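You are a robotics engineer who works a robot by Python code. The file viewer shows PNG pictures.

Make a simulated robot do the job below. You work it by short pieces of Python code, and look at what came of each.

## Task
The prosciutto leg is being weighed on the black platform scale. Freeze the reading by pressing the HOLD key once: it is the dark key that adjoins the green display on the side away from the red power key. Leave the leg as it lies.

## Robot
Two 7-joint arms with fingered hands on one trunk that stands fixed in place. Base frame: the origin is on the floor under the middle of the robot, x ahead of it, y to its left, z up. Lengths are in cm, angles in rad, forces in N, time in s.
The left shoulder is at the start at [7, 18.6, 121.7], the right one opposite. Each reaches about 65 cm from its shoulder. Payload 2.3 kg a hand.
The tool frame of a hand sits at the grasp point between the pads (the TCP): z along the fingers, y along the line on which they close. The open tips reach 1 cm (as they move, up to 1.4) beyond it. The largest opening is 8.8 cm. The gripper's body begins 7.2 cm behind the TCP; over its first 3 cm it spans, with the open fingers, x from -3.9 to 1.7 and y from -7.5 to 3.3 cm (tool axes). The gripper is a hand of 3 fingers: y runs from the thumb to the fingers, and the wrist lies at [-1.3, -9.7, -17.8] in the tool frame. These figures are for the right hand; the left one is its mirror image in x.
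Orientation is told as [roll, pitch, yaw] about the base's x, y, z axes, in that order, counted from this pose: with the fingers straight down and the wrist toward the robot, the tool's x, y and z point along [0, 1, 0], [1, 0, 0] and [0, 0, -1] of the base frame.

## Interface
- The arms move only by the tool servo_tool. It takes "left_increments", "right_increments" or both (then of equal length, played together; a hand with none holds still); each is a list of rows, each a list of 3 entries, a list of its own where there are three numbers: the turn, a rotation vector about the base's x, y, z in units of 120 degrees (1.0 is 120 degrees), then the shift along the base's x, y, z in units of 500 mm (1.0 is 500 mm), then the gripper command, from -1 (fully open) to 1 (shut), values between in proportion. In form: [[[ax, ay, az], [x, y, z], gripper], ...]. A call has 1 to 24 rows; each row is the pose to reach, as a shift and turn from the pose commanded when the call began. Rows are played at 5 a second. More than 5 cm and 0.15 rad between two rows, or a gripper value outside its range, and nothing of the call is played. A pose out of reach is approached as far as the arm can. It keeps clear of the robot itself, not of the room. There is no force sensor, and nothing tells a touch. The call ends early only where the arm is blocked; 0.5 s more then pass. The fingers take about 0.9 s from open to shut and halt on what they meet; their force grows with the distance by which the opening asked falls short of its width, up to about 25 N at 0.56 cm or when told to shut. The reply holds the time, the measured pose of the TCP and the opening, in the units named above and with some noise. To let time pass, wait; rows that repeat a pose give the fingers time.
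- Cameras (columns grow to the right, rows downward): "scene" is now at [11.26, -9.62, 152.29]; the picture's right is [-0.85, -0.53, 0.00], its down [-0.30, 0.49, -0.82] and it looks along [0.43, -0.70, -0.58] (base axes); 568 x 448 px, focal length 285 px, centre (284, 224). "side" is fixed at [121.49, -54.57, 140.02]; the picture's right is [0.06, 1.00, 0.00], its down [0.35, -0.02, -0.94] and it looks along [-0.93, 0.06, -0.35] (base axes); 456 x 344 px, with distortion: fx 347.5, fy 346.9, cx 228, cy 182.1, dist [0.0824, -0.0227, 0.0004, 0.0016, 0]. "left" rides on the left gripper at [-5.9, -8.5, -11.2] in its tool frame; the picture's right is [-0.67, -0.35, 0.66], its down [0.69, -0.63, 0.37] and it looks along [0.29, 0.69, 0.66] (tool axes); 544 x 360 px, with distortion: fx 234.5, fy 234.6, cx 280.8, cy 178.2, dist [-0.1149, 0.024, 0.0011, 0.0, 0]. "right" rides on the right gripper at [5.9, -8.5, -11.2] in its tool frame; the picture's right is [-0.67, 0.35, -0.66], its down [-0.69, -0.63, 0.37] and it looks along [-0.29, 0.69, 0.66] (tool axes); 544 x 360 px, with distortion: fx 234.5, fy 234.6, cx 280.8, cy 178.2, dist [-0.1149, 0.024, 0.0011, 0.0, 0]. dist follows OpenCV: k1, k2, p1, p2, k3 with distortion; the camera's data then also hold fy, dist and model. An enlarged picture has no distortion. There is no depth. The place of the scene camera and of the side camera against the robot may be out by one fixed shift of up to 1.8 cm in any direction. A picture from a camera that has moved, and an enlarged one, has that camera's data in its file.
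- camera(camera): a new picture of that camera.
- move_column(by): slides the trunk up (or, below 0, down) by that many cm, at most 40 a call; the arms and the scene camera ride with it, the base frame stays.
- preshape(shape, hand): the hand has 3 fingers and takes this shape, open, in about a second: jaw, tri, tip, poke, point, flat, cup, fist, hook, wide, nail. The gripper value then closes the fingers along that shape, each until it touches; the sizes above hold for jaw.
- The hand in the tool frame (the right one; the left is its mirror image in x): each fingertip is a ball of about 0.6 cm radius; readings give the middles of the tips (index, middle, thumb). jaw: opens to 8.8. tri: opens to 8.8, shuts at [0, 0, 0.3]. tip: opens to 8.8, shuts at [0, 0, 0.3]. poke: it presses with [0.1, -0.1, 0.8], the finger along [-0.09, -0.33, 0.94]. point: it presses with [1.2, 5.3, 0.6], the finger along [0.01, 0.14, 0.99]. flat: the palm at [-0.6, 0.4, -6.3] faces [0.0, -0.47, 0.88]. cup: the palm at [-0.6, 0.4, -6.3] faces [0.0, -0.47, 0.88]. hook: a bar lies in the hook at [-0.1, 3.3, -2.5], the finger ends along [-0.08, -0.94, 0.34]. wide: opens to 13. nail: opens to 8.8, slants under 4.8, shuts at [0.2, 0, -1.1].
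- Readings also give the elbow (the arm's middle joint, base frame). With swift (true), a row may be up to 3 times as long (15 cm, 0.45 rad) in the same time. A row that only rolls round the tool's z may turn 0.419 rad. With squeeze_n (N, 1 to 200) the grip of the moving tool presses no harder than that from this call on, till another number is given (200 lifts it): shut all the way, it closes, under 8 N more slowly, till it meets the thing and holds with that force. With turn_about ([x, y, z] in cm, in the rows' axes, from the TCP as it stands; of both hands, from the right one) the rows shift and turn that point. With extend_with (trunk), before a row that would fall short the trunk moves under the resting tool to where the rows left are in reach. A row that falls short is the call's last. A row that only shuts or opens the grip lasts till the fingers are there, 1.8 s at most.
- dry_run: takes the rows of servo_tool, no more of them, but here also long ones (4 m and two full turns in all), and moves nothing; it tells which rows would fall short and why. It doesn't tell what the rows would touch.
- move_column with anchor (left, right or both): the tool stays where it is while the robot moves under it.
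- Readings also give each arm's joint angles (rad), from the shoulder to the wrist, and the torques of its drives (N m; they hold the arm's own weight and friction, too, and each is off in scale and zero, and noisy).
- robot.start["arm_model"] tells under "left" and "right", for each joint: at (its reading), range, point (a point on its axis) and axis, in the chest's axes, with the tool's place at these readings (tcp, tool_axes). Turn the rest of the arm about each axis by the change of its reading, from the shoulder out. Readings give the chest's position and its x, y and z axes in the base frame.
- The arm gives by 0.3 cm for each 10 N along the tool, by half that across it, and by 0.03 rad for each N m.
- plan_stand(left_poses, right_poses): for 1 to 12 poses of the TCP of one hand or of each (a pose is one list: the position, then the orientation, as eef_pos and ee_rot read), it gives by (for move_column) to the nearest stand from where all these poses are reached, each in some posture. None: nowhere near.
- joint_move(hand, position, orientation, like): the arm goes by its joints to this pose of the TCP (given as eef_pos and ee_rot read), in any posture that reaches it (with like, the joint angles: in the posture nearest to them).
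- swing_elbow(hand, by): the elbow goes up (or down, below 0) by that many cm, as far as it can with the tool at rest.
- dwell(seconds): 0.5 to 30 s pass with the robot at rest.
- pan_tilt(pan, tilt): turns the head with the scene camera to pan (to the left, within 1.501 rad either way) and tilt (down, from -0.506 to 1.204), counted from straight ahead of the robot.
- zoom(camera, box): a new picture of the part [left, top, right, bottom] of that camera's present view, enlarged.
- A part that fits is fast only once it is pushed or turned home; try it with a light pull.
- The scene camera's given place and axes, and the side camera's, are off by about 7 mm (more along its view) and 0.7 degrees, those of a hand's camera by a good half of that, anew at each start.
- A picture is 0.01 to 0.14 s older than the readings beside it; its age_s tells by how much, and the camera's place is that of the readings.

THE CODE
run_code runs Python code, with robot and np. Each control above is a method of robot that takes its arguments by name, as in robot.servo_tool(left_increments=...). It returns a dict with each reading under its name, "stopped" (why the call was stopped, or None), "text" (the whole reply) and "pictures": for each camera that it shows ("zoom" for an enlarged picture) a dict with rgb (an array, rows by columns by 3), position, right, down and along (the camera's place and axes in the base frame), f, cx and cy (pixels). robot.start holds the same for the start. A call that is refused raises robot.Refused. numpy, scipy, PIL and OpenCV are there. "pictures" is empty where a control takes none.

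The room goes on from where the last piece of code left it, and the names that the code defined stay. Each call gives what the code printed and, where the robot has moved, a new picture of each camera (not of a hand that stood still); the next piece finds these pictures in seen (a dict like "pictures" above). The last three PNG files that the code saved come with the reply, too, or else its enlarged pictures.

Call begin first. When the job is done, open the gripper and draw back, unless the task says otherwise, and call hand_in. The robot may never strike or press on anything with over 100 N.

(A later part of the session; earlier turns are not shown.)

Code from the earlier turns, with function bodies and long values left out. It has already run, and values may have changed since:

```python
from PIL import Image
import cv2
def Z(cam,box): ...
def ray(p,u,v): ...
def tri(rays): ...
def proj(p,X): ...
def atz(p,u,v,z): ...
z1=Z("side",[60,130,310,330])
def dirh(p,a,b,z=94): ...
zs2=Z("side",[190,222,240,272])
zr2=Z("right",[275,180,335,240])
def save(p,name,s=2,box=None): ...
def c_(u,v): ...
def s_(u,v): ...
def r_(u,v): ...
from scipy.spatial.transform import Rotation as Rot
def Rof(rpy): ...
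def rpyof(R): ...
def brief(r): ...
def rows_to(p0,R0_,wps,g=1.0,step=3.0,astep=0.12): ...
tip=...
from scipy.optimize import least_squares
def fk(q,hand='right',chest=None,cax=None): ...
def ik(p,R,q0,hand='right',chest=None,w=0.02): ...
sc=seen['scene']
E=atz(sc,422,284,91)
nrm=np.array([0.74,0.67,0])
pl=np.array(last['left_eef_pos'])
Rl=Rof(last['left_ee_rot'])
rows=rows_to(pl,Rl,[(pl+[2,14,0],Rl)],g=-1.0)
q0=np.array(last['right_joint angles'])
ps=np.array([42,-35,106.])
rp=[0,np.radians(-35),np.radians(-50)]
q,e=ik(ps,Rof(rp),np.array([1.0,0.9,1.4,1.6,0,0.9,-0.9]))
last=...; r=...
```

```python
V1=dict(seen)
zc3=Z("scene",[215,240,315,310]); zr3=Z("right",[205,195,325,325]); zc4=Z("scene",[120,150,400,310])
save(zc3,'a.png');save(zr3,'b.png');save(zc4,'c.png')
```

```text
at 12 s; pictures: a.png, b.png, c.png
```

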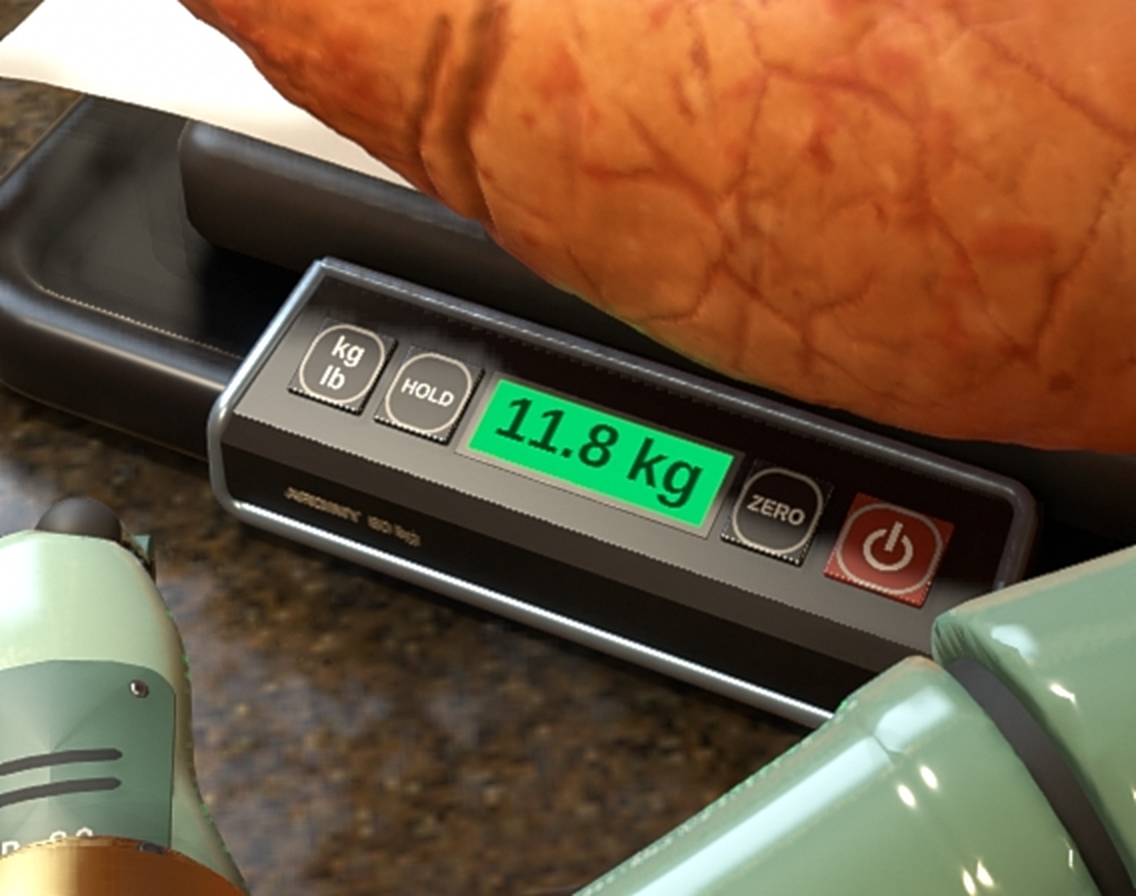

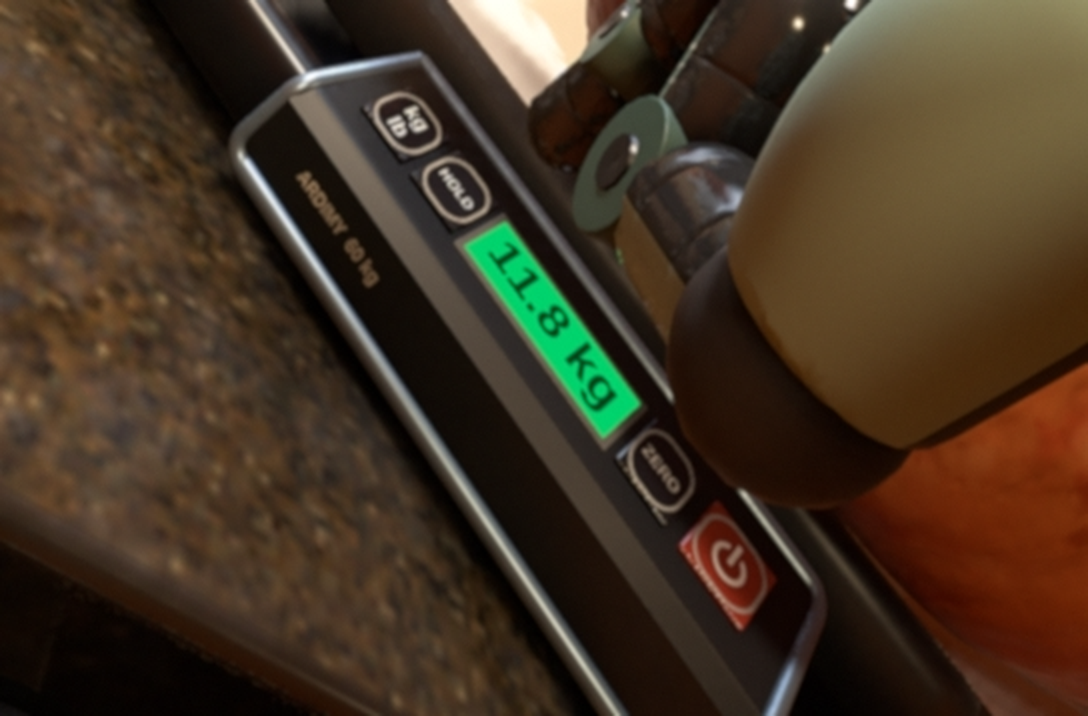

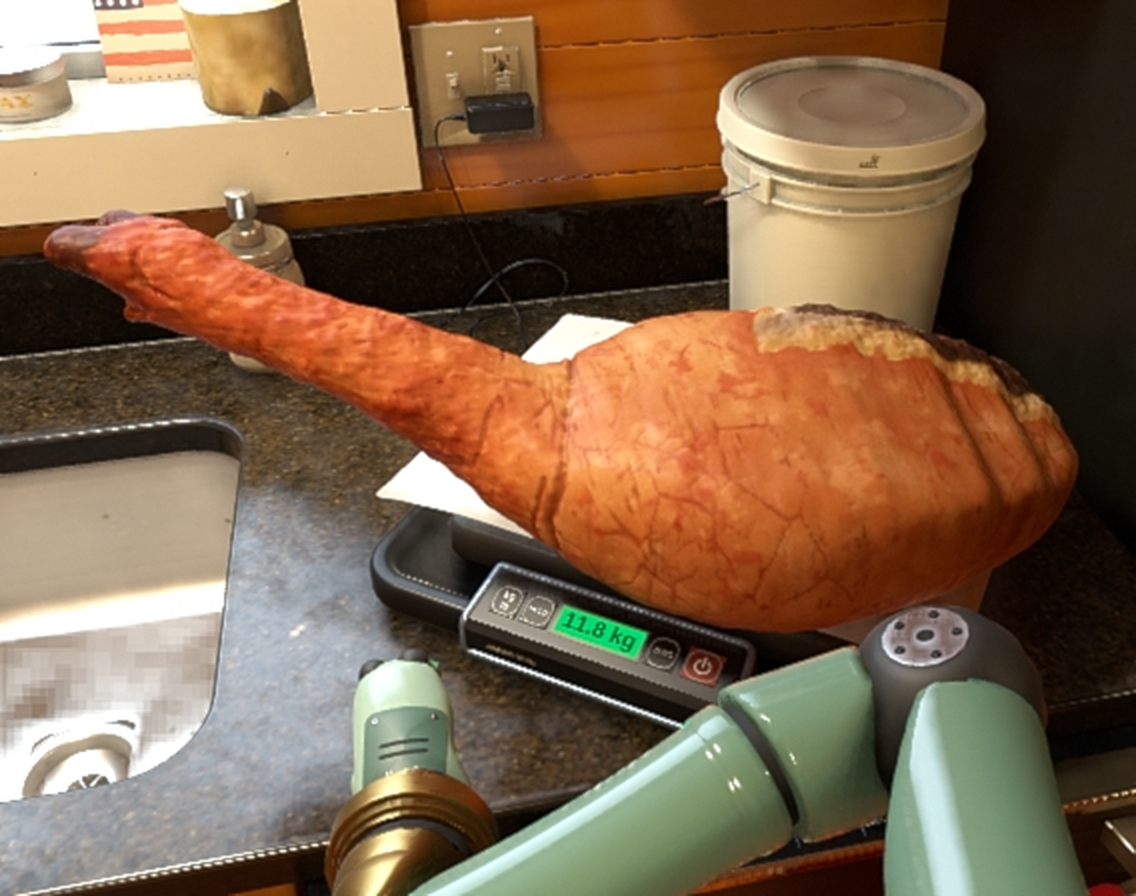

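```python
rr={'side':ray(zs2,210,197),'r0':ray(zr2,507/2,391/2),'c0':c_(577,387),'c1':ray(zc3,428/2,392/2),'r1':ray(zr3,456/2,189/2)}
print(tri(list(rr.values())));print(tri([rr['r0'],rr['r1']]));print(tri([rr['r0'],rr['r1'],rr['side']]))
from matplotlib.path import Path
def projN(p,X):
    d=X-p['position'];c=np.stack([d@p['right'],d@p['down'],d@p['along']],1)
    x=c[:,0]/c[:,2];y=c[:,1]/c[:,2]
    if p.get('dist') is not None:
        k=p['dist'];r2=x*x+y*y;s=1+k[0]*r2+k[1]*r2*r2;x=x*s;y=y*s
    return np.stack([p['cx']+p['f']*x,p['cy']+p.get('fy',p['f'])*y],1)
ps_=[(40,155),(55,115),(80,85),(125,63),(170,63),(230,68),(262,82),(275,96),(320,95),(345,90),(385,95),(410,110),(405,128),(380,135),(375,152),(320,155),(300,148),(275,168),(250,188),(215,197),(150,197),(95,188),(50,172)]
pc_=np.array([(45,240),(110,210),(180,220),(280,280),(400,315),(520,360),(570,360),(640,320),(800,303),(950,330),(1050,400),(1078,460),(1050,535),(960,585),(880,615),(780,632),(680,620),(600,585),(530,530),(460,478),(370,418),(280,372),(130,318),(100,282),(50,262)])/2
G=np.mgrid[20:80:0.5,-80:-35:0.5,94:126:0.5].reshape(3,-1).T
m=Path(ps_).contains_points(projN(z1,G))&Path(pc_).contains_points(projN(zc4,G))
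Hull=G[m];print(len(Hull))
for x in (42,46,50,54,58):
    print('x',x,[(z,float(Hull[(Hull[:,0]==x)&(Hull[:,2]==z)][:,1].max(initial=-99))) for z in range(98,116,2)])
```

```text
(array([ 49.35181517, -53.97345818,  95.67047441]), [0.44, 0.41, 0.34, 0.36, 0.06])
(array([ 49.21394427, -53.46399071,  96.00731772]), [0.15, 0.15])
(array([ 49.50907382, -53.7496782 ,  95.65137368]), [0.19, 0.29, 0.23])
Traceback (most recent call last):
  File "code13", line 4, in <module>
    from matplotlib.path import Path
ModuleNotFoundError: No module named 'matplotlib'
at 12 s; pictures: none, as the robot has not moved
```

```python
def projN(p,X):
    d=X-p['position'];c=np.stack([d@p['right'],d@p['down'],d@p['along']],1)
    x=c[:,0]/c[:,2];y=c[:,1]/c[:,2]
    if p.get('dist') is not None:
        k=p['dist'];r2=x*x+y*y;s=1+k[0]*r2+k[1]*r2*r2;x=x*s;y=y*s
    return np.stack([p['cx']+p['f']*x,p['cy']+p.get('fy',p['f'])*y],1)
def inside(poly,uv):
    M=np.zeros((1000,1200),np.uint8);cv2.fillPoly(M,[np.round(np.array(poly)).astype(np.int32)],1)
    u=np.clip(np.round(uv[:,0]).astype(int),0,1199);v=np.clip(np.round(uv[:,1]).astype(int),0,999);return M[v,u]>0
ps_=[(40,155),(55,115),(80,85),(125,63),(170,63),(230,68),(262,82),(275,96),(320,95),(345,90),(385,95),(410,110),(405,128),(380,135),(375,152),(320,155),(300,148),(275,168),(250,188),(215,197),(150,197),(95,188),(50,172)]
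pc_=np.array([(45,240),(110,210),(180,220),(280,280),(400,315),(520,360),(570,360),(640,320),(800,303),(950,330),(1050,400),(1078,460),(1050,535),(960,585),(880,615),(780,632),(680,620),(600,585),(530,530),(460,478),(370,418),(280,372),(130,318),(100,282),(50,262)])/2
G=np.mgrid[20:80:0.5,-80:-35:0.5,94:126:0.5].reshape(3,-1).T
m=inside(ps_,projN(z1,G))&inside(pc_,projN(zc4,G))
Hull=G[m];print(len(Hull))
for x in (38,42,46,50,54,58):
    print('x',x,[(z,float(Hull[(Hull[:,0]==x)&(Hull[:,2]==z)][:,1].max(initial=-99))) for z in range(98,116,2)])
from scipy.spatial import cKDTree
T=cKDTree(Hull)
K=np.array([49.45,-53.75,95.7])
hand=np.array([[x,y,z] for x in (-2.4,0,2) for y,z in [(3.5,-2.5),(3.5,-5),(3.5,-8),(0,-12)]]+[[0.1,1,0.3],[0.3,2,-1]])
for yaw in (-50,-65,-80):
  for pit in (-30,-35,-40,-45):
    R=Rof([0,np.radians(pit),np.radians(yaw)]);pk=K-R@tip
    W=pk+hand@R.T
    low=pk+np.array([[0,-4.6,-5],[-1.3,-9.7,-17.8],[5.9,-8.5,-11.2],[-0.83,-0.32,-3.4],[0.9,0,-3.3]])@R.T
    print(yaw,pit,T.query(W)[0].min().round(1),low.round(1).tolist())
```

```text
116925
x 38 [(98, -57.5), (100, -55.0), (102, -53.5), (104, -51.5), (106, -50.0), (108, -53.5), (110, -55.5), (112, -59.0), (114, -99.0)]
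x 42 [(98, -57.0), (100, -55.0), (102, -53.5), (104, -52.0), (106, -50.5), (108, -49.0), (110, -54.0), (112, -56.0), (114, -63.5)]
x 46 [(98, -57.0), (100, -55.5), (102, -54.5), (104, -53.0), (106, -51.5), (108, -50.0), (110, -48.5), (112, -54.5), (114, -57.5)]
x 50 [(98, -99.0), (100, -57.0), (102, -55.5), (104, -54.0), (106, -52.5), (108, -51.0), (110, -49.5), (112, -48.0), (114, -55.0)]
x 54 [(98, -99.0), (100, -99.0), (102, -56.5), (104, -55.0), (106, -53.5), (108, -52.0), (110, -50.5), (112, -49.0), (114, -47.5)]
x 58 [(98, -99.0), (100, -99.0), (102, -99.0), (104, -56.5), (106, -54.5), (108, -52.5), (110, -51.0), (112, -49.5), (114, -48.0)]
-50 -30 0.1 [[45.0, -48.6, 98.5], [37.1, -41.2, 107.0], [45.4, -39.9, 101.9], [47.3, -52.6, 99.2], [48.8, -51.7, 99.3]]
-50 -35 0.2 [[44.9, -48.4, 97.9], [36.5, -40.5, 105.4], [45.0, -39.5, 100.7], [47.1, -52.4, 99.0], [48.6, -51.5, 99.1]]
-50 -40 0.2 [[44.8, -48.3, 97.3], [36.0, -39.9, 103.8], [44.8, -39.2, 99.5], [46.9, -52.2, 98.8], [48.4, -51.3, 98.9]]
-50 -45 0.2 [[44.7, -48.2, 96.6], [35.6, -39.4, 102.1], [44.6, -39.0, 98.2], [46.7, -52.0, 98.5], [48.2, -51.1, 98.7]]
-65 -30 0.2 [[46.5, -47.6, 98.5], [40.7, -38.4, 107.0], [49.1, -39.3, 101.9], [47.6, -52.1, 99.2], [49.3, -51.6, 99.3]]
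-65 -35 0.0 [[46.4, -47.4, 97.9], [40.3, -37.5, 105.4], [48.9, -38.8, 100.7], [47.5, -51.8, 99.0], [49.2, -51.4, 99.1]]
-65 -40 0.2 [[46.3, -47.3, 97.3], [40.0, -36.8, 103.8], [48.7, -38.5, 99.5], [47.4, -51.5, 98.8], [49.1, -51.1, 98.9]]
-65 -45 0.5 [[46.3, -47.2, 96.6], [39.8, -36.3, 102.1], [48.6, -38.2, 98.2], [47.3, -51.3, 98.5], [49.0, -50.8, 98.7]]
-80 -30 0.1 [[48.2, -47.1, 98.5], [45.0, -36.6, 107.0], [52.9, -39.7, 101.9], [48.1, -51.7, 99.2], [49.9, -51.7, 99.3]]
-80 -35 0.2 [[48.1, -46.9, 97.9], [44.9, -35.7, 105.4], [52.8, -39.2, 100.7], [48.1, -51.4, 99.0], [49.8, -51.4, 99.1]]
-80 -40 0.5 [[48.1, -46.7, 97.3], [44.7, -35.0, 103.8], [52.7, -38.8, 99.5], [48.0, -51.1, 98.8], [49.8, -51.1, 98.9]]
-80 -45 0.7 [[48.1, -46.6, 96.6], [44.6, -34.4, 102.1], [52.7, -38.5, 98.2], [48.0, -50.8, 98.5], [49.7, -50.8, 98.7]]
at 12 s; pictures: none, as the robot has not moved
```

```python
zh=Z("side",[262,130,342,200])
pt=np.array(last['right_eef_pos']);Rt=Rof(last['right_ee_rot'])
im=cv2.resize(np.asarray(zh['rgb']).astype(np.uint8),None,fx=2,fy=2,interpolation=cv2.INTER_CUBIC)
for y in (-4,-2,0,2,3.5):
    for z in (0,-2,-4,-6,-8):
        uv=proj(zh,pt+Rt@np.array([0,y,z]))*2
        cv2.circle(im,tuple(map(int,uv)),3,(255,255,0) if (y,z)!=(0,0) else (255,0,255),-1)
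Image.fromarray(im).save('a.png')
```

```text
at 12 s; pictures: a.png
```

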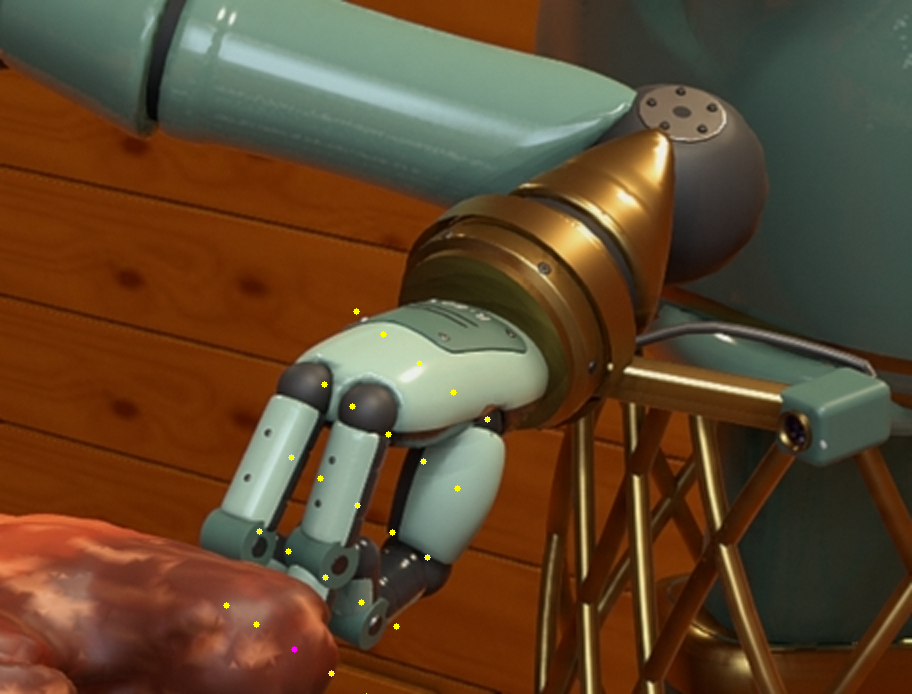

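```python
u=np.array([0.992,0.128,0]);nh=np.array([-0.128,0.992,0]);sl=np.radians(20)
N=nh*np.sin(sl)+np.array([0,0,np.cos(sl)]);Vup=np.cross(N,u)*-1
Vup=-nh*np.cos(sl)+np.array([0,0,np.sin(sl)])
sph=[((0.7,2.5,-2.3),1.1),((-1.3,2.5,-2.3),1.1),((0.7,2.4,-4.5),1.1),((-1.3,2.4,-4.5),1.1),((0.8,2.3,-6.6),1.2),((-1.3,2.3,-6.6),1.2),((-0.4,0,-9),2.5),((-1,-3,-11),3),((-1.3,-6,-14),3.7),((-1.3,-9.7,-17.8),3.5),((5.9,-8.5,-11.2),2.3),((0.5,-3.3,-3),1.4),((-0.83,-0.32,-3.6),0.7),((-1,0,-1.8),0.9)]
SP=np.array([s[0] for s in sph]);SR=np.array([s[1] for s in sph])
fd=np.array([-0.09,-0.33,0.94])
pan=np.array([K+a*u+b*Vup for a in np.arange(-16,5,0.5) for b in np.arange(-3,2.6,0.5)]+[K+a*u-b*nh+[0,0,2.5] for a in np.arange(-20,8,0.5) for b in (4,5)])
TP=cKDTree(pan)
res=[]
qB=np.array([1.2,0.9,1.3,1.0,0.0,0.95,-0.9])
for yaw in range(-90,-19,10):
  for pit in range(-55,-14,5):
    for roll in range(-40,11,10):
        R=Rof(np.radians([roll,pit,yaw]));c=np.array([0.13,0.15,0.22]);pk=K+0.4*N-R@c
        W=pk+SP@R.T
        dl=(T.query(W)[0]-SR).min();dp=(TP.query(W)[0]-SR).min();dc=(W[:,2]-SR).min()-92
        ang=np.degrees(np.arccos(-(R@fd)@N))
        res.append((min(dl,dp+0.7,dc-1),yaw,pit,roll,dl,dp,dc,ang))
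res.sort(reverse=True)
for r_ in res[:25]:
    R=Rof(np.radians([r_[3],r_[2],r_[1]]));pk=K+0.4*N-R@c
    q,e=ik(pk,R,qB)
    print(np.round(r_,1),q.round(2),round(e,2))
```

```text
code16:18: RuntimeWarning: invalid value encountered in arccos
  ang=np.degrees(np.arccos(-(R@fd)@N))
[  1.8 -20.  -15.  -40.    1.8   1.5   3.9  30.4] [ 1.39  0.91  1.09  0.88  0.44  0.76 -2.  ] 0.0
[  1.8 -20.  -20.  -40.    1.8   1.2   3.6  28.1] [ 1.37  0.93  1.07  0.94  0.28  0.8  -1.8 ] 0.0
[  1.6 -20.  -25.  -40.    1.7   0.9   2.7  26.3] [ 1.33  0.94  1.08  0.97  0.14  0.84 -1.63] 0.0
[  1.6 -30.  -25.  -40.    1.6   1.2   2.7  29.1] [ 1.27  0.8   1.18  0.77  0.29  0.95 -1.74] 0.0
[  1.6 -30.  -20.  -40.    1.6   1.4   3.6  31.1] [ 1.29  0.79  1.22  0.72  0.4   0.9  -1.91] 0.0
[  1.5 -30.  -15.  -40.    1.5   1.5   3.9  33.5] [ 1.29  0.75  1.28  0.62  0.51  0.86 -2.11] 0.0
[  1.4 -40.  -25.  -40.    1.4   1.3   2.7  32.2] [ 1.18  0.5   1.33  0.21  0.41  0.87 -1.92] 0.24
[  1.4 -90.  -45.  -10.    1.4   0.7   2.4  17.8] [ 1.16  0.43  1.32  0.21  0.4   1.25 -1.23] 4.84
[  1.4 -40.  -20.  -40.    1.4   1.5   3.6  34.3] [ 1.21  0.51  1.29  0.21  0.56  0.86 -2.06] 0.49
[  1.3 -40.  -15.  -40.    1.3   1.3   3.9  36.8] [ 1.25  0.52  1.26  0.21  0.69  0.85 -2.2 ] 0.87
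[  1.3 -80.  -45.  -10.    1.3   0.9   2.4  14.5] [ 1.14  0.44  1.26  0.21  0.39  1.15 -1.21] 2.76
[  1.3 -30.  -35.  -30.    1.3   0.8   2.6  17.4] [ 1.26  0.94  1.15  0.97  0.02  0.94 -1.34] 0.0
[  1.3 -20.  -30.  -30.    1.3   0.8   3.2  15.7] [ 1.32  1.06  1.1   1.06 -0.05  0.73 -1.38] 0.0
[  1.3 -50.  -25.  -40.    1.3   1.4   2.7  35.5] [ 1.21  0.47  1.18  0.21  0.6   0.99 -1.89] 2.14
[  1.2 -40.  -35.  -30.    1.2   1.    2.6  20. ] [ 1.22  0.79  1.22  0.77  0.18  1.03 -1.44] 0.0
[  1.2 -90.  -45.    0.    1.2   0.9   2.5   9.5] [ 1.12  0.45  1.47  0.21  0.21  1.18 -1.12] 2.93
[  1.2 -20.  -25.  -30.    1.2   1.1   3.6  16.9] [ 1.38  1.05  1.06  1.04  0.12  0.67 -1.56] 0.0
[  1.2 -90.  -40.  -20.    1.2   0.7   2.7  26.4] [ 1.21  0.43  1.24  0.21  0.57  1.3  -1.39] 6.56
[  1.2 -50.  -35.  -30.    1.2   1.1   2.6  23. ] [ 1.14  0.49  1.31  0.21  0.33  0.94 -1.59] 0.26
[  1.2 -50.  -20.  -40.    1.2   1.3   3.6  37.7] [ 1.24  0.49  1.19  0.21  0.69  0.98 -2.01] 2.34
[  1.2 -30.  -30.  -30.    1.2   1.    3.2  18.1] [ 1.3   0.95  1.14  0.97  0.14  0.88 -1.48] 0.0
[  1.2 -60.  -35.  -30.    1.2   1.2   2.6  26.4] [ 1.18  0.46  1.2   0.21  0.51  1.05 -1.59] 2.2
[  1.2 -90.  -40.  -10.    1.2   1.    2.8  17. ] [ 1.18  0.45  1.4   0.21  0.41  1.23 -1.3 ] 4.51
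[  1.2 -20.  -35.  -30.    1.3   0.5   2.6  15.6] [ 1.26  1.05  1.12  1.06 -0.19  0.79 -1.22] 0.0
[  1.2 -70.  -35.  -30.    1.2   1.1   2.6  29.8] [ 1.21  0.44  1.13  0.21  0.63  1.16 -1.58] 4.23
at 12 s; pictures: none, as the robot has not moved
```

```python
print('counter speck',tri([ray(V1['side'],252,314),ray(V1['right'],148,162),ray(zc4,297/2,630/2)]))
RP=Rof(np.radians([-30,-30,-32]))
c=np.array([0.13,0.15,0.22])
pk=K+0.6*N-RP@c
print((pk+SP@RP.T).round(1))
pso=pk+9*nh+[-1,0,5]
p0=np.array(last['right_eef_pos']);Rc=Rof(last['right_ee_rot'])
rows=rows_to(p0,Rc,[(pso,RP)],step=2,astep=0.08)
print(robot.dry_run(right_increments=rows_to(p0,Rc,[(pso,RP),(pk+2*N,RP),(pk-0.5*N,RP)]))['text'])
d=robot.dry_run(right_increments=rows);print(d['text'])
if 'every row' in d['text']:
    r=robot.servo_tool(right_increments=rows);brief(r);last=r;cmd=(pso,RP)
```

```text
counter speck (array([ 66.26339783, -46.41852456,  91.0508334 ]), [0.13, 0.48, 0.57])
[[ 51.3 -52.6  99.1]
 [ 49.9 -53.8  99.9]
 [ 51.  -51.2 100.7]
 [ 49.6 -52.4 101.5]
 [ 50.8 -49.7 102.2]
 [ 49.3 -50.9 103.1]
 [ 48.  -47.8 103.3]
 [ 45.2 -45.4 103.6]
 [ 42.5 -42.3 104.5]
 [ 39.4 -38.1 105.5]
 [ 45.8 -38.6  98. ]
 [ 46.8 -49.6  96.8]
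 [ 48.  -51.4  99.3]
 [ 48.3 -52.8  98.2]]
every row is in reach
right fingertips at the last pose, as now bent (base frame): [[49.3, -53.6, 95.7], [48.0, -51.3, 99.1], [48.9, -50.8, 98.2]]
every row is in reach
right fingertips at the last pose, as now bent (base frame): [[47.2, -44.5, 101.2], [45.8, -42.2, 104.6], [46.8, -41.7, 103.7]]
stopped None
time 13.9
right_eef_pos [46.93, -44.37, 101.44]
right_ee_rot [-0.53, -0.525, -0.555]
right_gripper_width 0.03
right_shape poke
right_fingertips [[0.16, 0.13, 0.19], [-0.83, -0.32, -3.95], [0.49, -0.11, -3.36]]
right_joint angles [1.405, 1.089, 1.312, 1.649, 0.162, 1.47, -1.658]
right_joint torques [3.77, 0.9, 2.29, 0.18, -0.72, 0.22, 0.1]
right_elbow [19.16, -37.74, 118.86]
chest position [0.61, -0.13, 121.73]
at 14 s; pictures: scene, right, side
```

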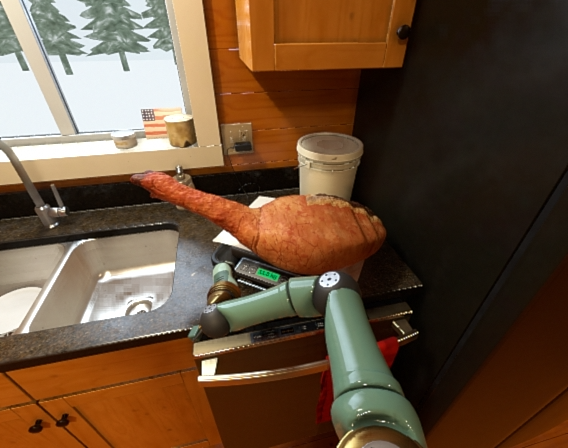

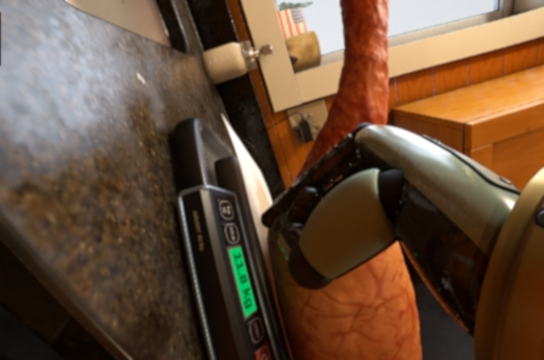

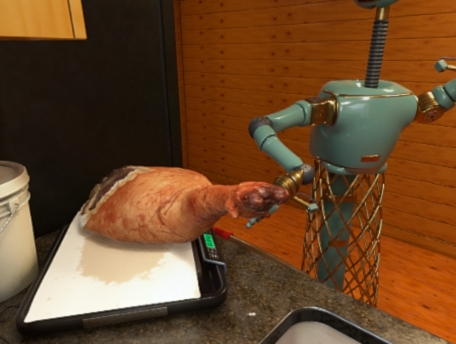

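```python
def tipc(r): return np.array(r['right_eef_pos'])+Rof(r['right_ee_rot'])@np.array(r['right_fingertips'][0])
def mark(p,pts,name,s=2):
    im=cv2.resize(np.asarray(p['rgb']).astype(np.uint8),None,fx=s,fy=s,interpolation=cv2.INTER_CUBIC)
    for X,rad,col in pts:
        uv=proj(p,X)*s;dd=(X-p['position'])@p['along']
        cv2.circle(im,tuple(map(int,np.round(uv))),max(2,int(rad*p['f']*s/dd)),col,1);print(name,uv.round(0))
    Image.fromarray(im).save(name)
def look(sb=[195,205,275,265],rb=[215,185,305,255],cb=[210,240,290,300]):
    t=tipc(last);print('tip',t.round(2),'rel',np.round([(t-K)@u,(t-K)@Vup,(t-K)@N],2))
    o=[Z("side",sb),Z("right",rb),Z("scene",cb)]
    for p,n in zip(o,['a.png','b.png','c.png']): mark(p,[(t,0.6,(0,255,255)),(K,0.1,(255,0,255))],n)
    return o
L1=look()
```

```text
tip [ 47.15 -44.46 101.29] rel [-1.09 -7.02  8.51]
a.png [629. 206.]
a.png [195. 509.]
b.png [666. 335.]
b.png [250. 463.]
c.png [335. 592.]
c.png [579. 451.]
at 14 s; pictures: a.png, b.png, c.png
```

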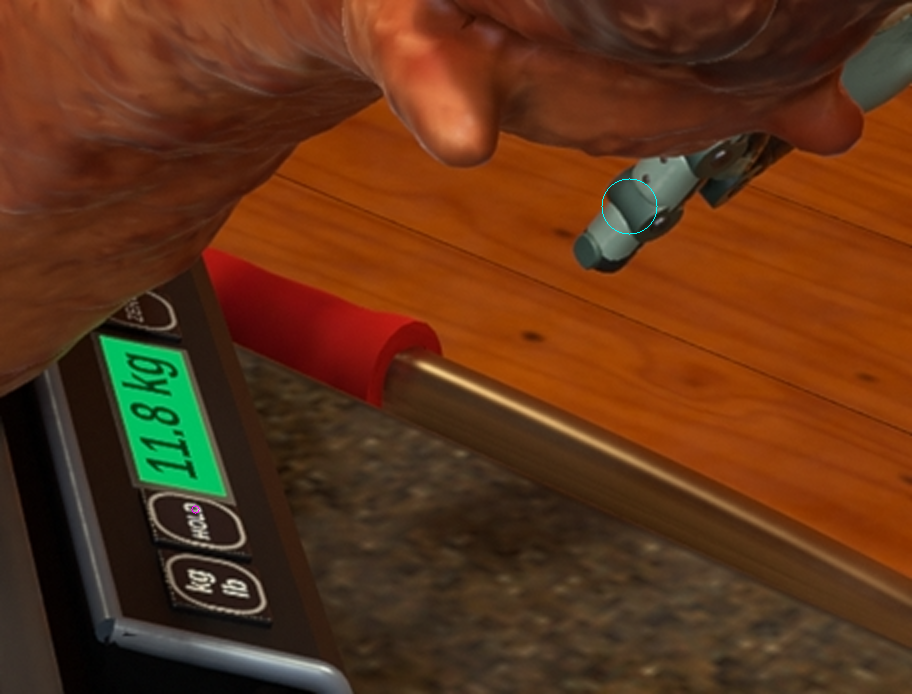

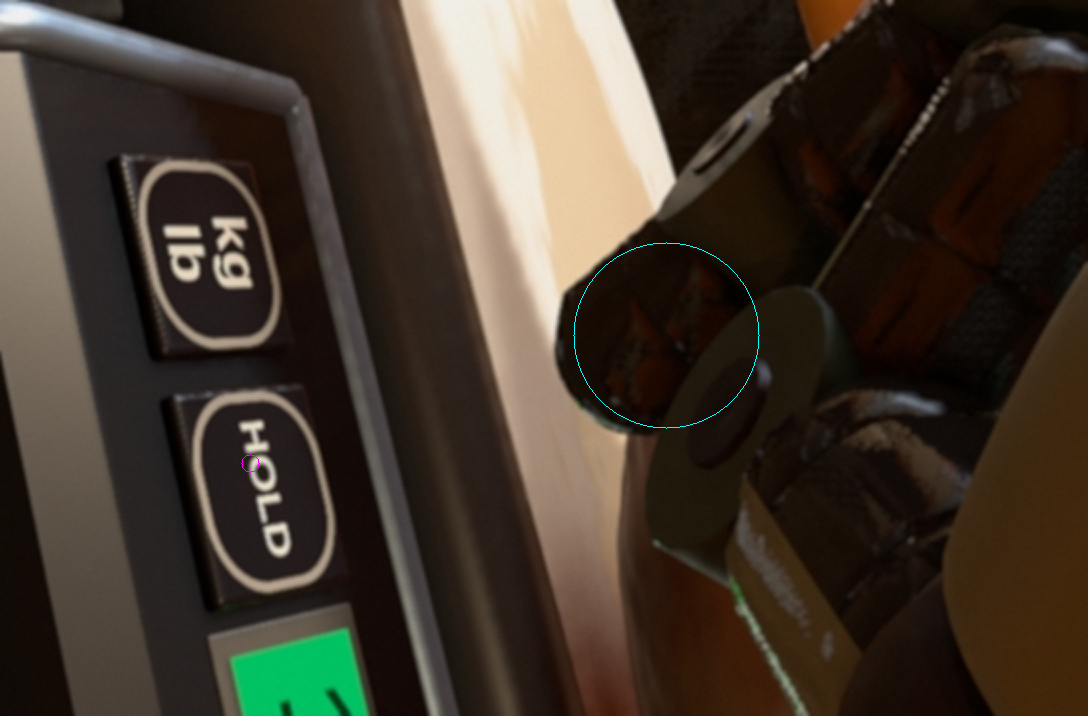

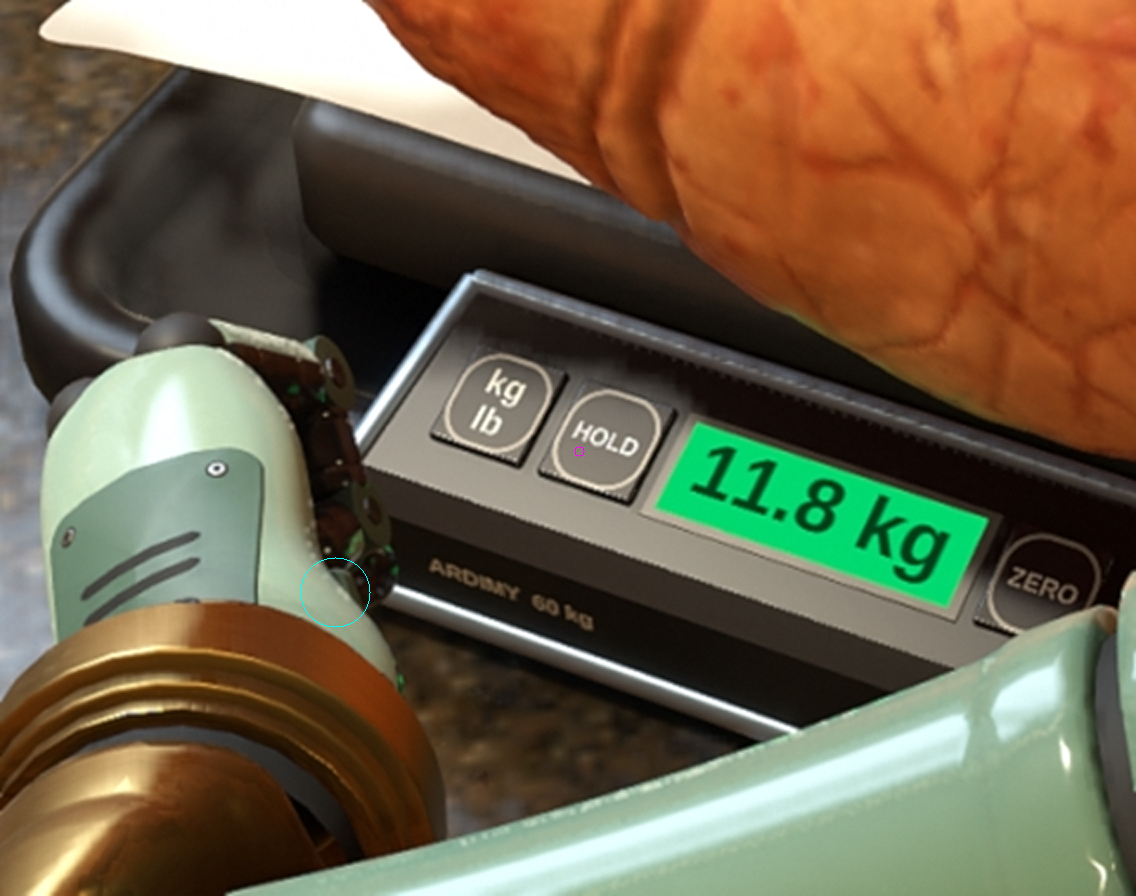

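```python
s2,r2,c2=L1
obs=[('H','s',zs2,420,394),('H','s',s2,197,521),('H','r',zr2,507,391),('H','r',zr3,456,189),('H','r',r2,264,491),('H','c',zc3,428,392),('H','c',c2,606,439),
('KG','s',s2,215,586),('KG','r',zr2,533,283),('KG','r',zr3,407,123),('KG','r',r2,210,255),('KG','c',zc3,342,364),('KG','c',c2,497,403),
('TL','r',zr3,506,221),('TL','r',r2,350,628),('TL','c',zc3,499,380),('TL','c',c2,695,421),('TL','s',s2,140,484),
('BL','r',zr2,440,445),('BL','r',zr3,465,245),('BL','r',r2,231,657),('BL','c',zc3,469,447),('BL','c',c2,656,505),('BL','s',s2,226,496),
('TR','r',zr3,642,402),('TR','c',zc3,733,456),('TR','c',c2,988,517),('TR','s',s2,99,334),
('BR','r',zr3,604,440),('BR','c',zc3,699,528),('BR','c',c2,950,608),('BR','s',s2,184,351),
('SP','s',V1['side'],504,628),('SP','r',V1['right'],296,324),('SP','c',zc4,297,630),('SP','r',seen['right'],282,156)]
t1=tipc(last)
tobs=[(t1,'s',s2,610,243),(t1,'r',r2,645,345),(t1,'c',c2,365,575)]
def corr(p,x):
    A=np.array([p['right'],p['down'],p['along']]).T
    A2=A@Rot.from_rotvec(x[3:]).as_matrix()
    q=dict(p);q['position']=p['position']+A@x[:3];q['right'],q['down'],q['along']=A2.T;return q
def BA():
    names=sorted({o[0] for o in obs});ci={'s':0,'r':1,'c':2}
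    X0=np.array([tri([ray(o[2],o[3]/2,o[4]/2) for o in obs if o[0]==n])[0] for n in names])
    def err(X,cam,p,a,b,cs):
        q=corr(p,cs[ci[cam]]);dd=(X-q['position'])@q['along']
        return (proj(q,X)-[a/2,b/2])*dd/p['f']
    def f(x):
        cs=x[:18].reshape(3,6);X=x[18:].reshape(-1,3);e=[]
        for n,cam,p,a,b in obs: e+=list(err(X[names.index(n)],cam,p,a,b,cs)/(0.3 if n=='SP' else 0.15))
        for t,cam,p,a,b in tobs: e+=list(err(t,cam,p,a,b,cs)/0.12)
        e+=list((cs/np.array([[1,1,1.2,.01,.01,.01],[.3,.3,.4,.006,.006,.006],[1,1,1.2,.01,.01,.01]])).ravel())
        return np.array(e)
    s=least_squares(f,np.r_[np.zeros(18),X0.ravel()])
    X=dict(zip(names,s.x[18:].reshape(-1,3)));cov=np.linalg.inv(s.jac.T@s.jac);i=18+3*names.index('H')
    print('rms',np.sqrt(np.mean(s.fun**2)),'sd',np.sqrt(np.diag(cov))[i:i+3].round(2));print(s.x[:18].reshape(3,6).round(3));print({k:v.round(2) for k,v in X.items()})
    return X,s.x[:18].reshape(3,6)
X,cs=BA()
uu=X['TL']+X['BL']-X['TR']-X['BR'];vv=X['TL']+X['TR']-X['BL']-X['BR'];print(uu/np.linalg.norm(uu),vv/np.linalg.norm(vv))
```

```text
rms 0.26128887015325075 sd [0.11 0.14 0.13]
[[ 0.225 -0.466 -0.223  0.004  0.002  0.   ]
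 [ 0.11  -0.017  0.54  -0.001 -0.004  0.003]
 [-0.177  0.02  -0.293 -0.003 -0.005 -0.002]]
{'BL': array([ 47.49, -52.69,  95.67]), 'BR': array([ 41.19, -53.43,  95.71]), 'H': array([ 49.13, -53.31,  96.08]), 'KG': array([ 51.57, -53.01,  96.05]), 'SP': array([ 65.84, -45.82,  91.5 ]), 'TL': array([ 47.79, -54.49,  96.28]), 'TR': array([ 41.49, -55.32,  96.37])}
[ 0.99227326  0.12367068 -0.00996702] [ 0.15052603 -0.9350576   0.32095046]
at 14 s; pictures: none, as the robot has not moved
```

```python
K=X['H'].copy()
ctool=np.array(last['right_fingertips'][0])
def go(tipt,step=1.5,hold=0):
    global cmd,last
    p=tipt-RP@ctool
    rows=rows_to(cmd[0],cmd[1],[(p,RP)],step=step);rows+=[rows[-1]]*hold
    r=robot.servo_tool(right_increments=rows);cmd=(p,RP);last=r
    t=tipc(r);print(r['stopped'],r['time'],'rel',np.round([(t-K)@u,(t-K)@Vup,(t-K)@N],2),r['right_ee_rot'],r['right_fingertips'],r['right_joint torques'])
    return r
go(K+2.6*N-2.8*Vup,hold=1)
L2=look()
```

```text
None 15.6 rel [-0.01 -2.92  2.67] [-0.529, -0.523, -0.558] [[0.16, 0.13, 0.19], [-0.83, -0.32, -3.95], [0.49, -0.11, -3.36]] [3.9, 1.07, 2.07, -0.21, -0.6, 0.16, 0.07]
tip [ 48.65 -49.69  97.59] rel [-0.01 -2.92  2.67]
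a.png [386. 404.]
a.png [215. 484.]
b.png [651. 321.]
b.png [534. 413.]
c.png [474. 525.]
c.png [576. 457.]
at 16 s; pictures: scene, right, side, a.png, b.png, c.png
```

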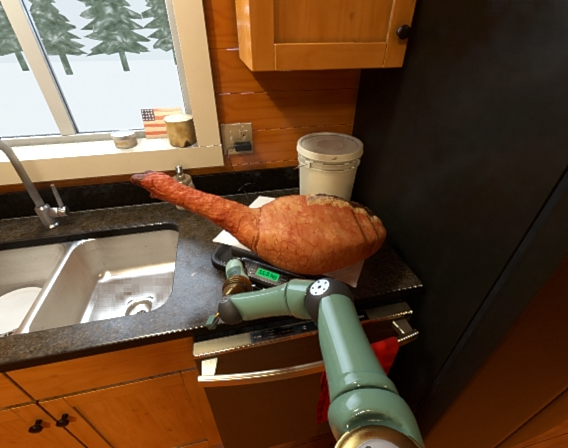

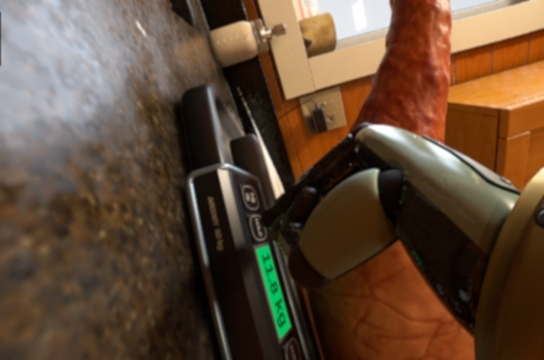

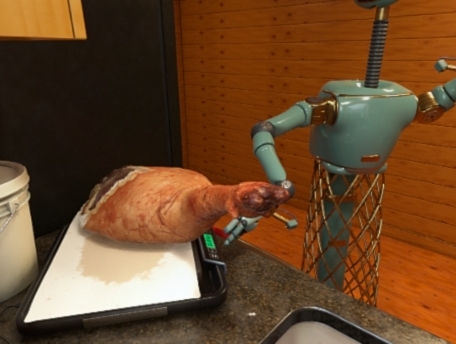

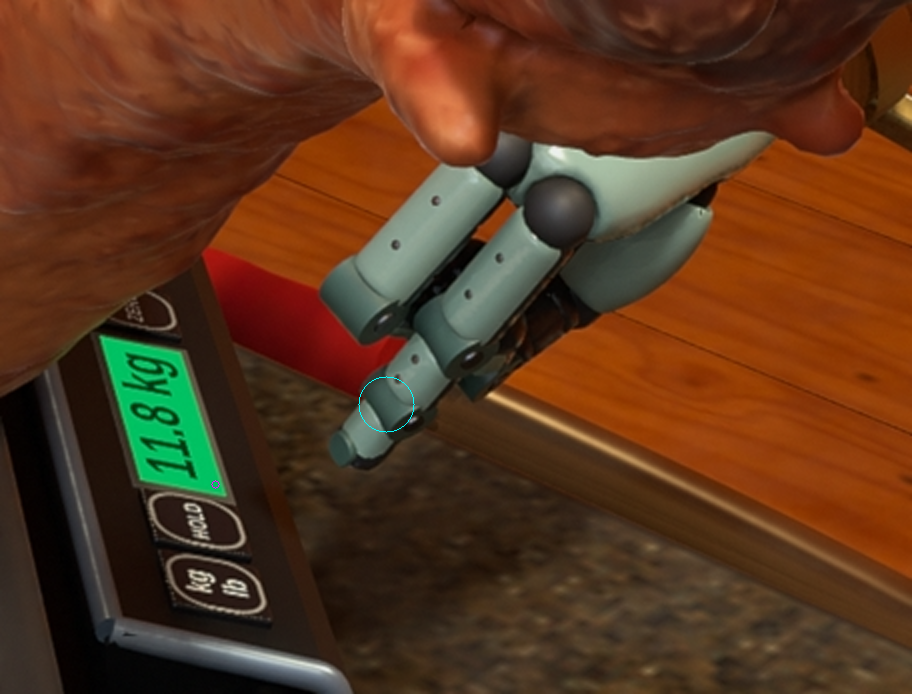

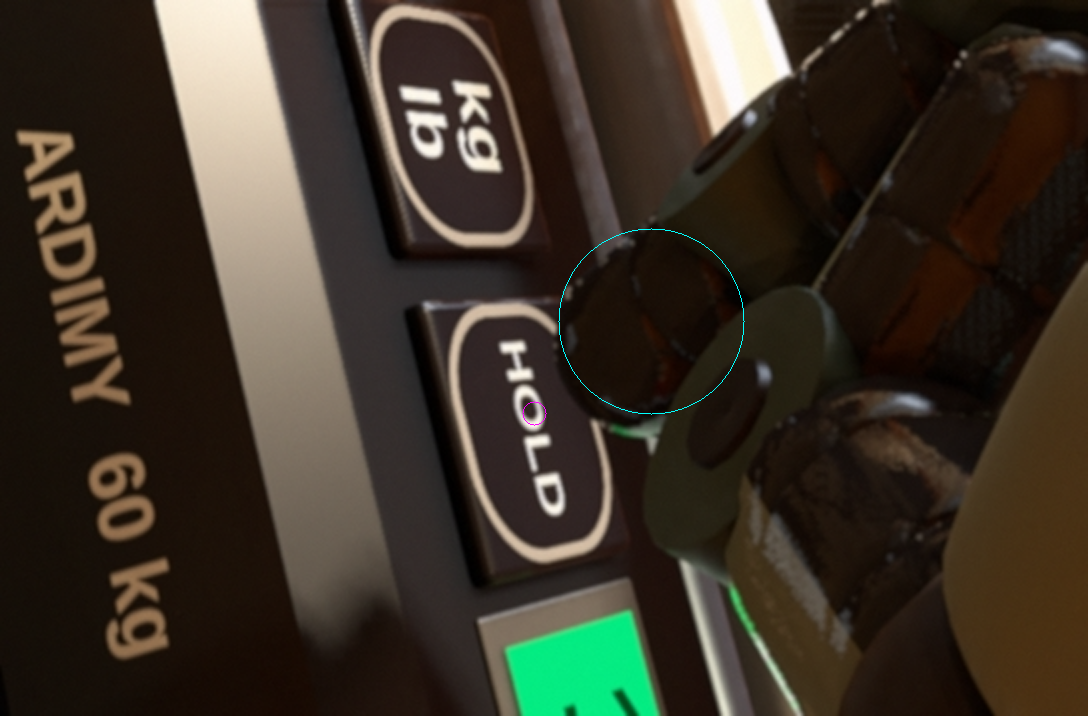

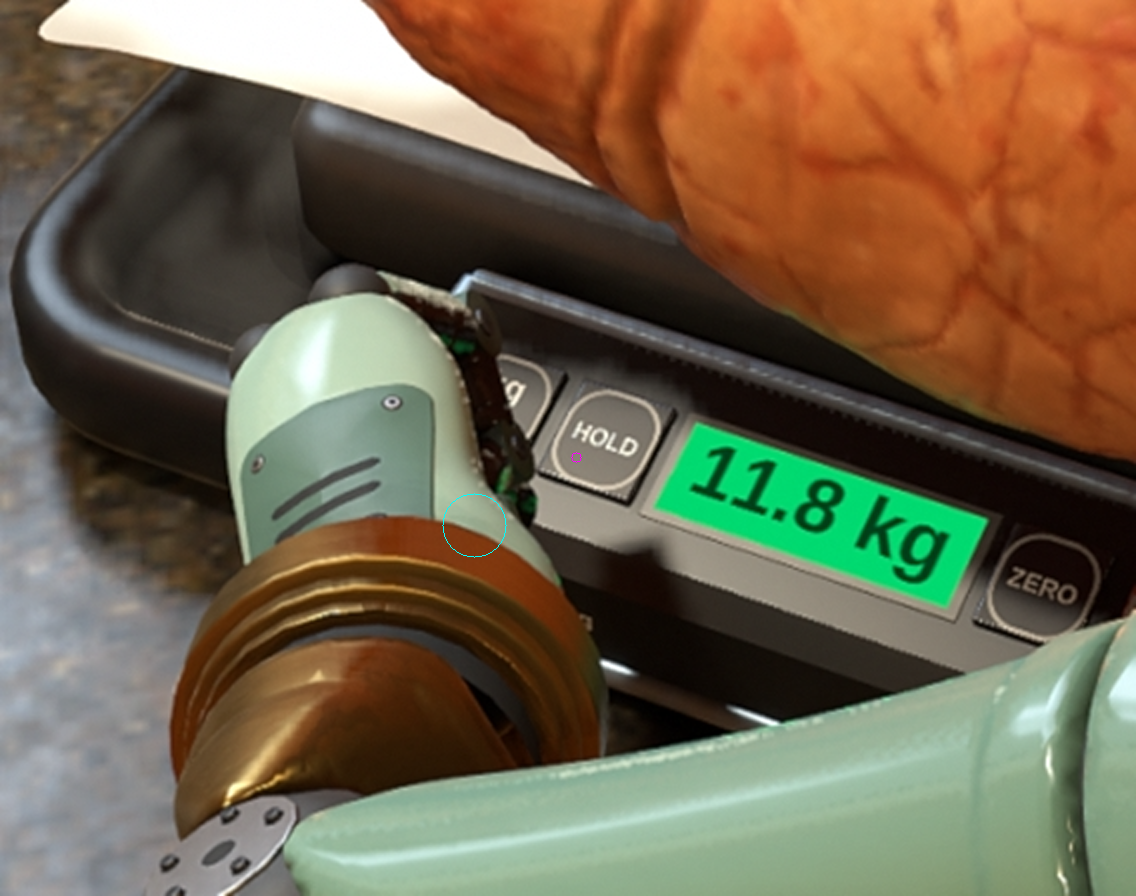

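```python
go(K+1.4*N-0.05*Vup,step=1.0,hold=1)
def look2(sb=[190,215,250,260],rb=[235,185,325,255],cb=[215,245,290,300]):
    t=tipc(last)
    o=[Z("side",sb),Z("right",rb),Z("scene",cb)]
    for p,n,x in zip(o,['a.png','b.png','c.png'],cs): mark(corr(p,x),[(t,0.6,(0,255,255)),(K,0.05,(255,0,255)),(t-N*((t-K)@N),0.03,(255,255,0))],n)
    return o
L3=look2()
```

```text
None 17.2 rel [-0.06 -0.17  1.41] [-0.527, -0.521, -0.56] [[0.16, 0.13, 0.19], [-0.83, -0.32, -3.95], [0.49, -0.11, -3.36]] [3.92, 0.87, 1.9, -0.49, -0.54, 0.17, 0.05]
a.png [378. 465.]
a.png [339. 541.]
a.png [349. 541.]
b.png [451. 360.]
b.png [276. 413.]
b.png [264. 425.]
c.png [550. 375.]
c.png [569. 402.]
c.png [568. 411.]
at 17 s; pictures: scene, right, side, a.png, b.png, c.png
```

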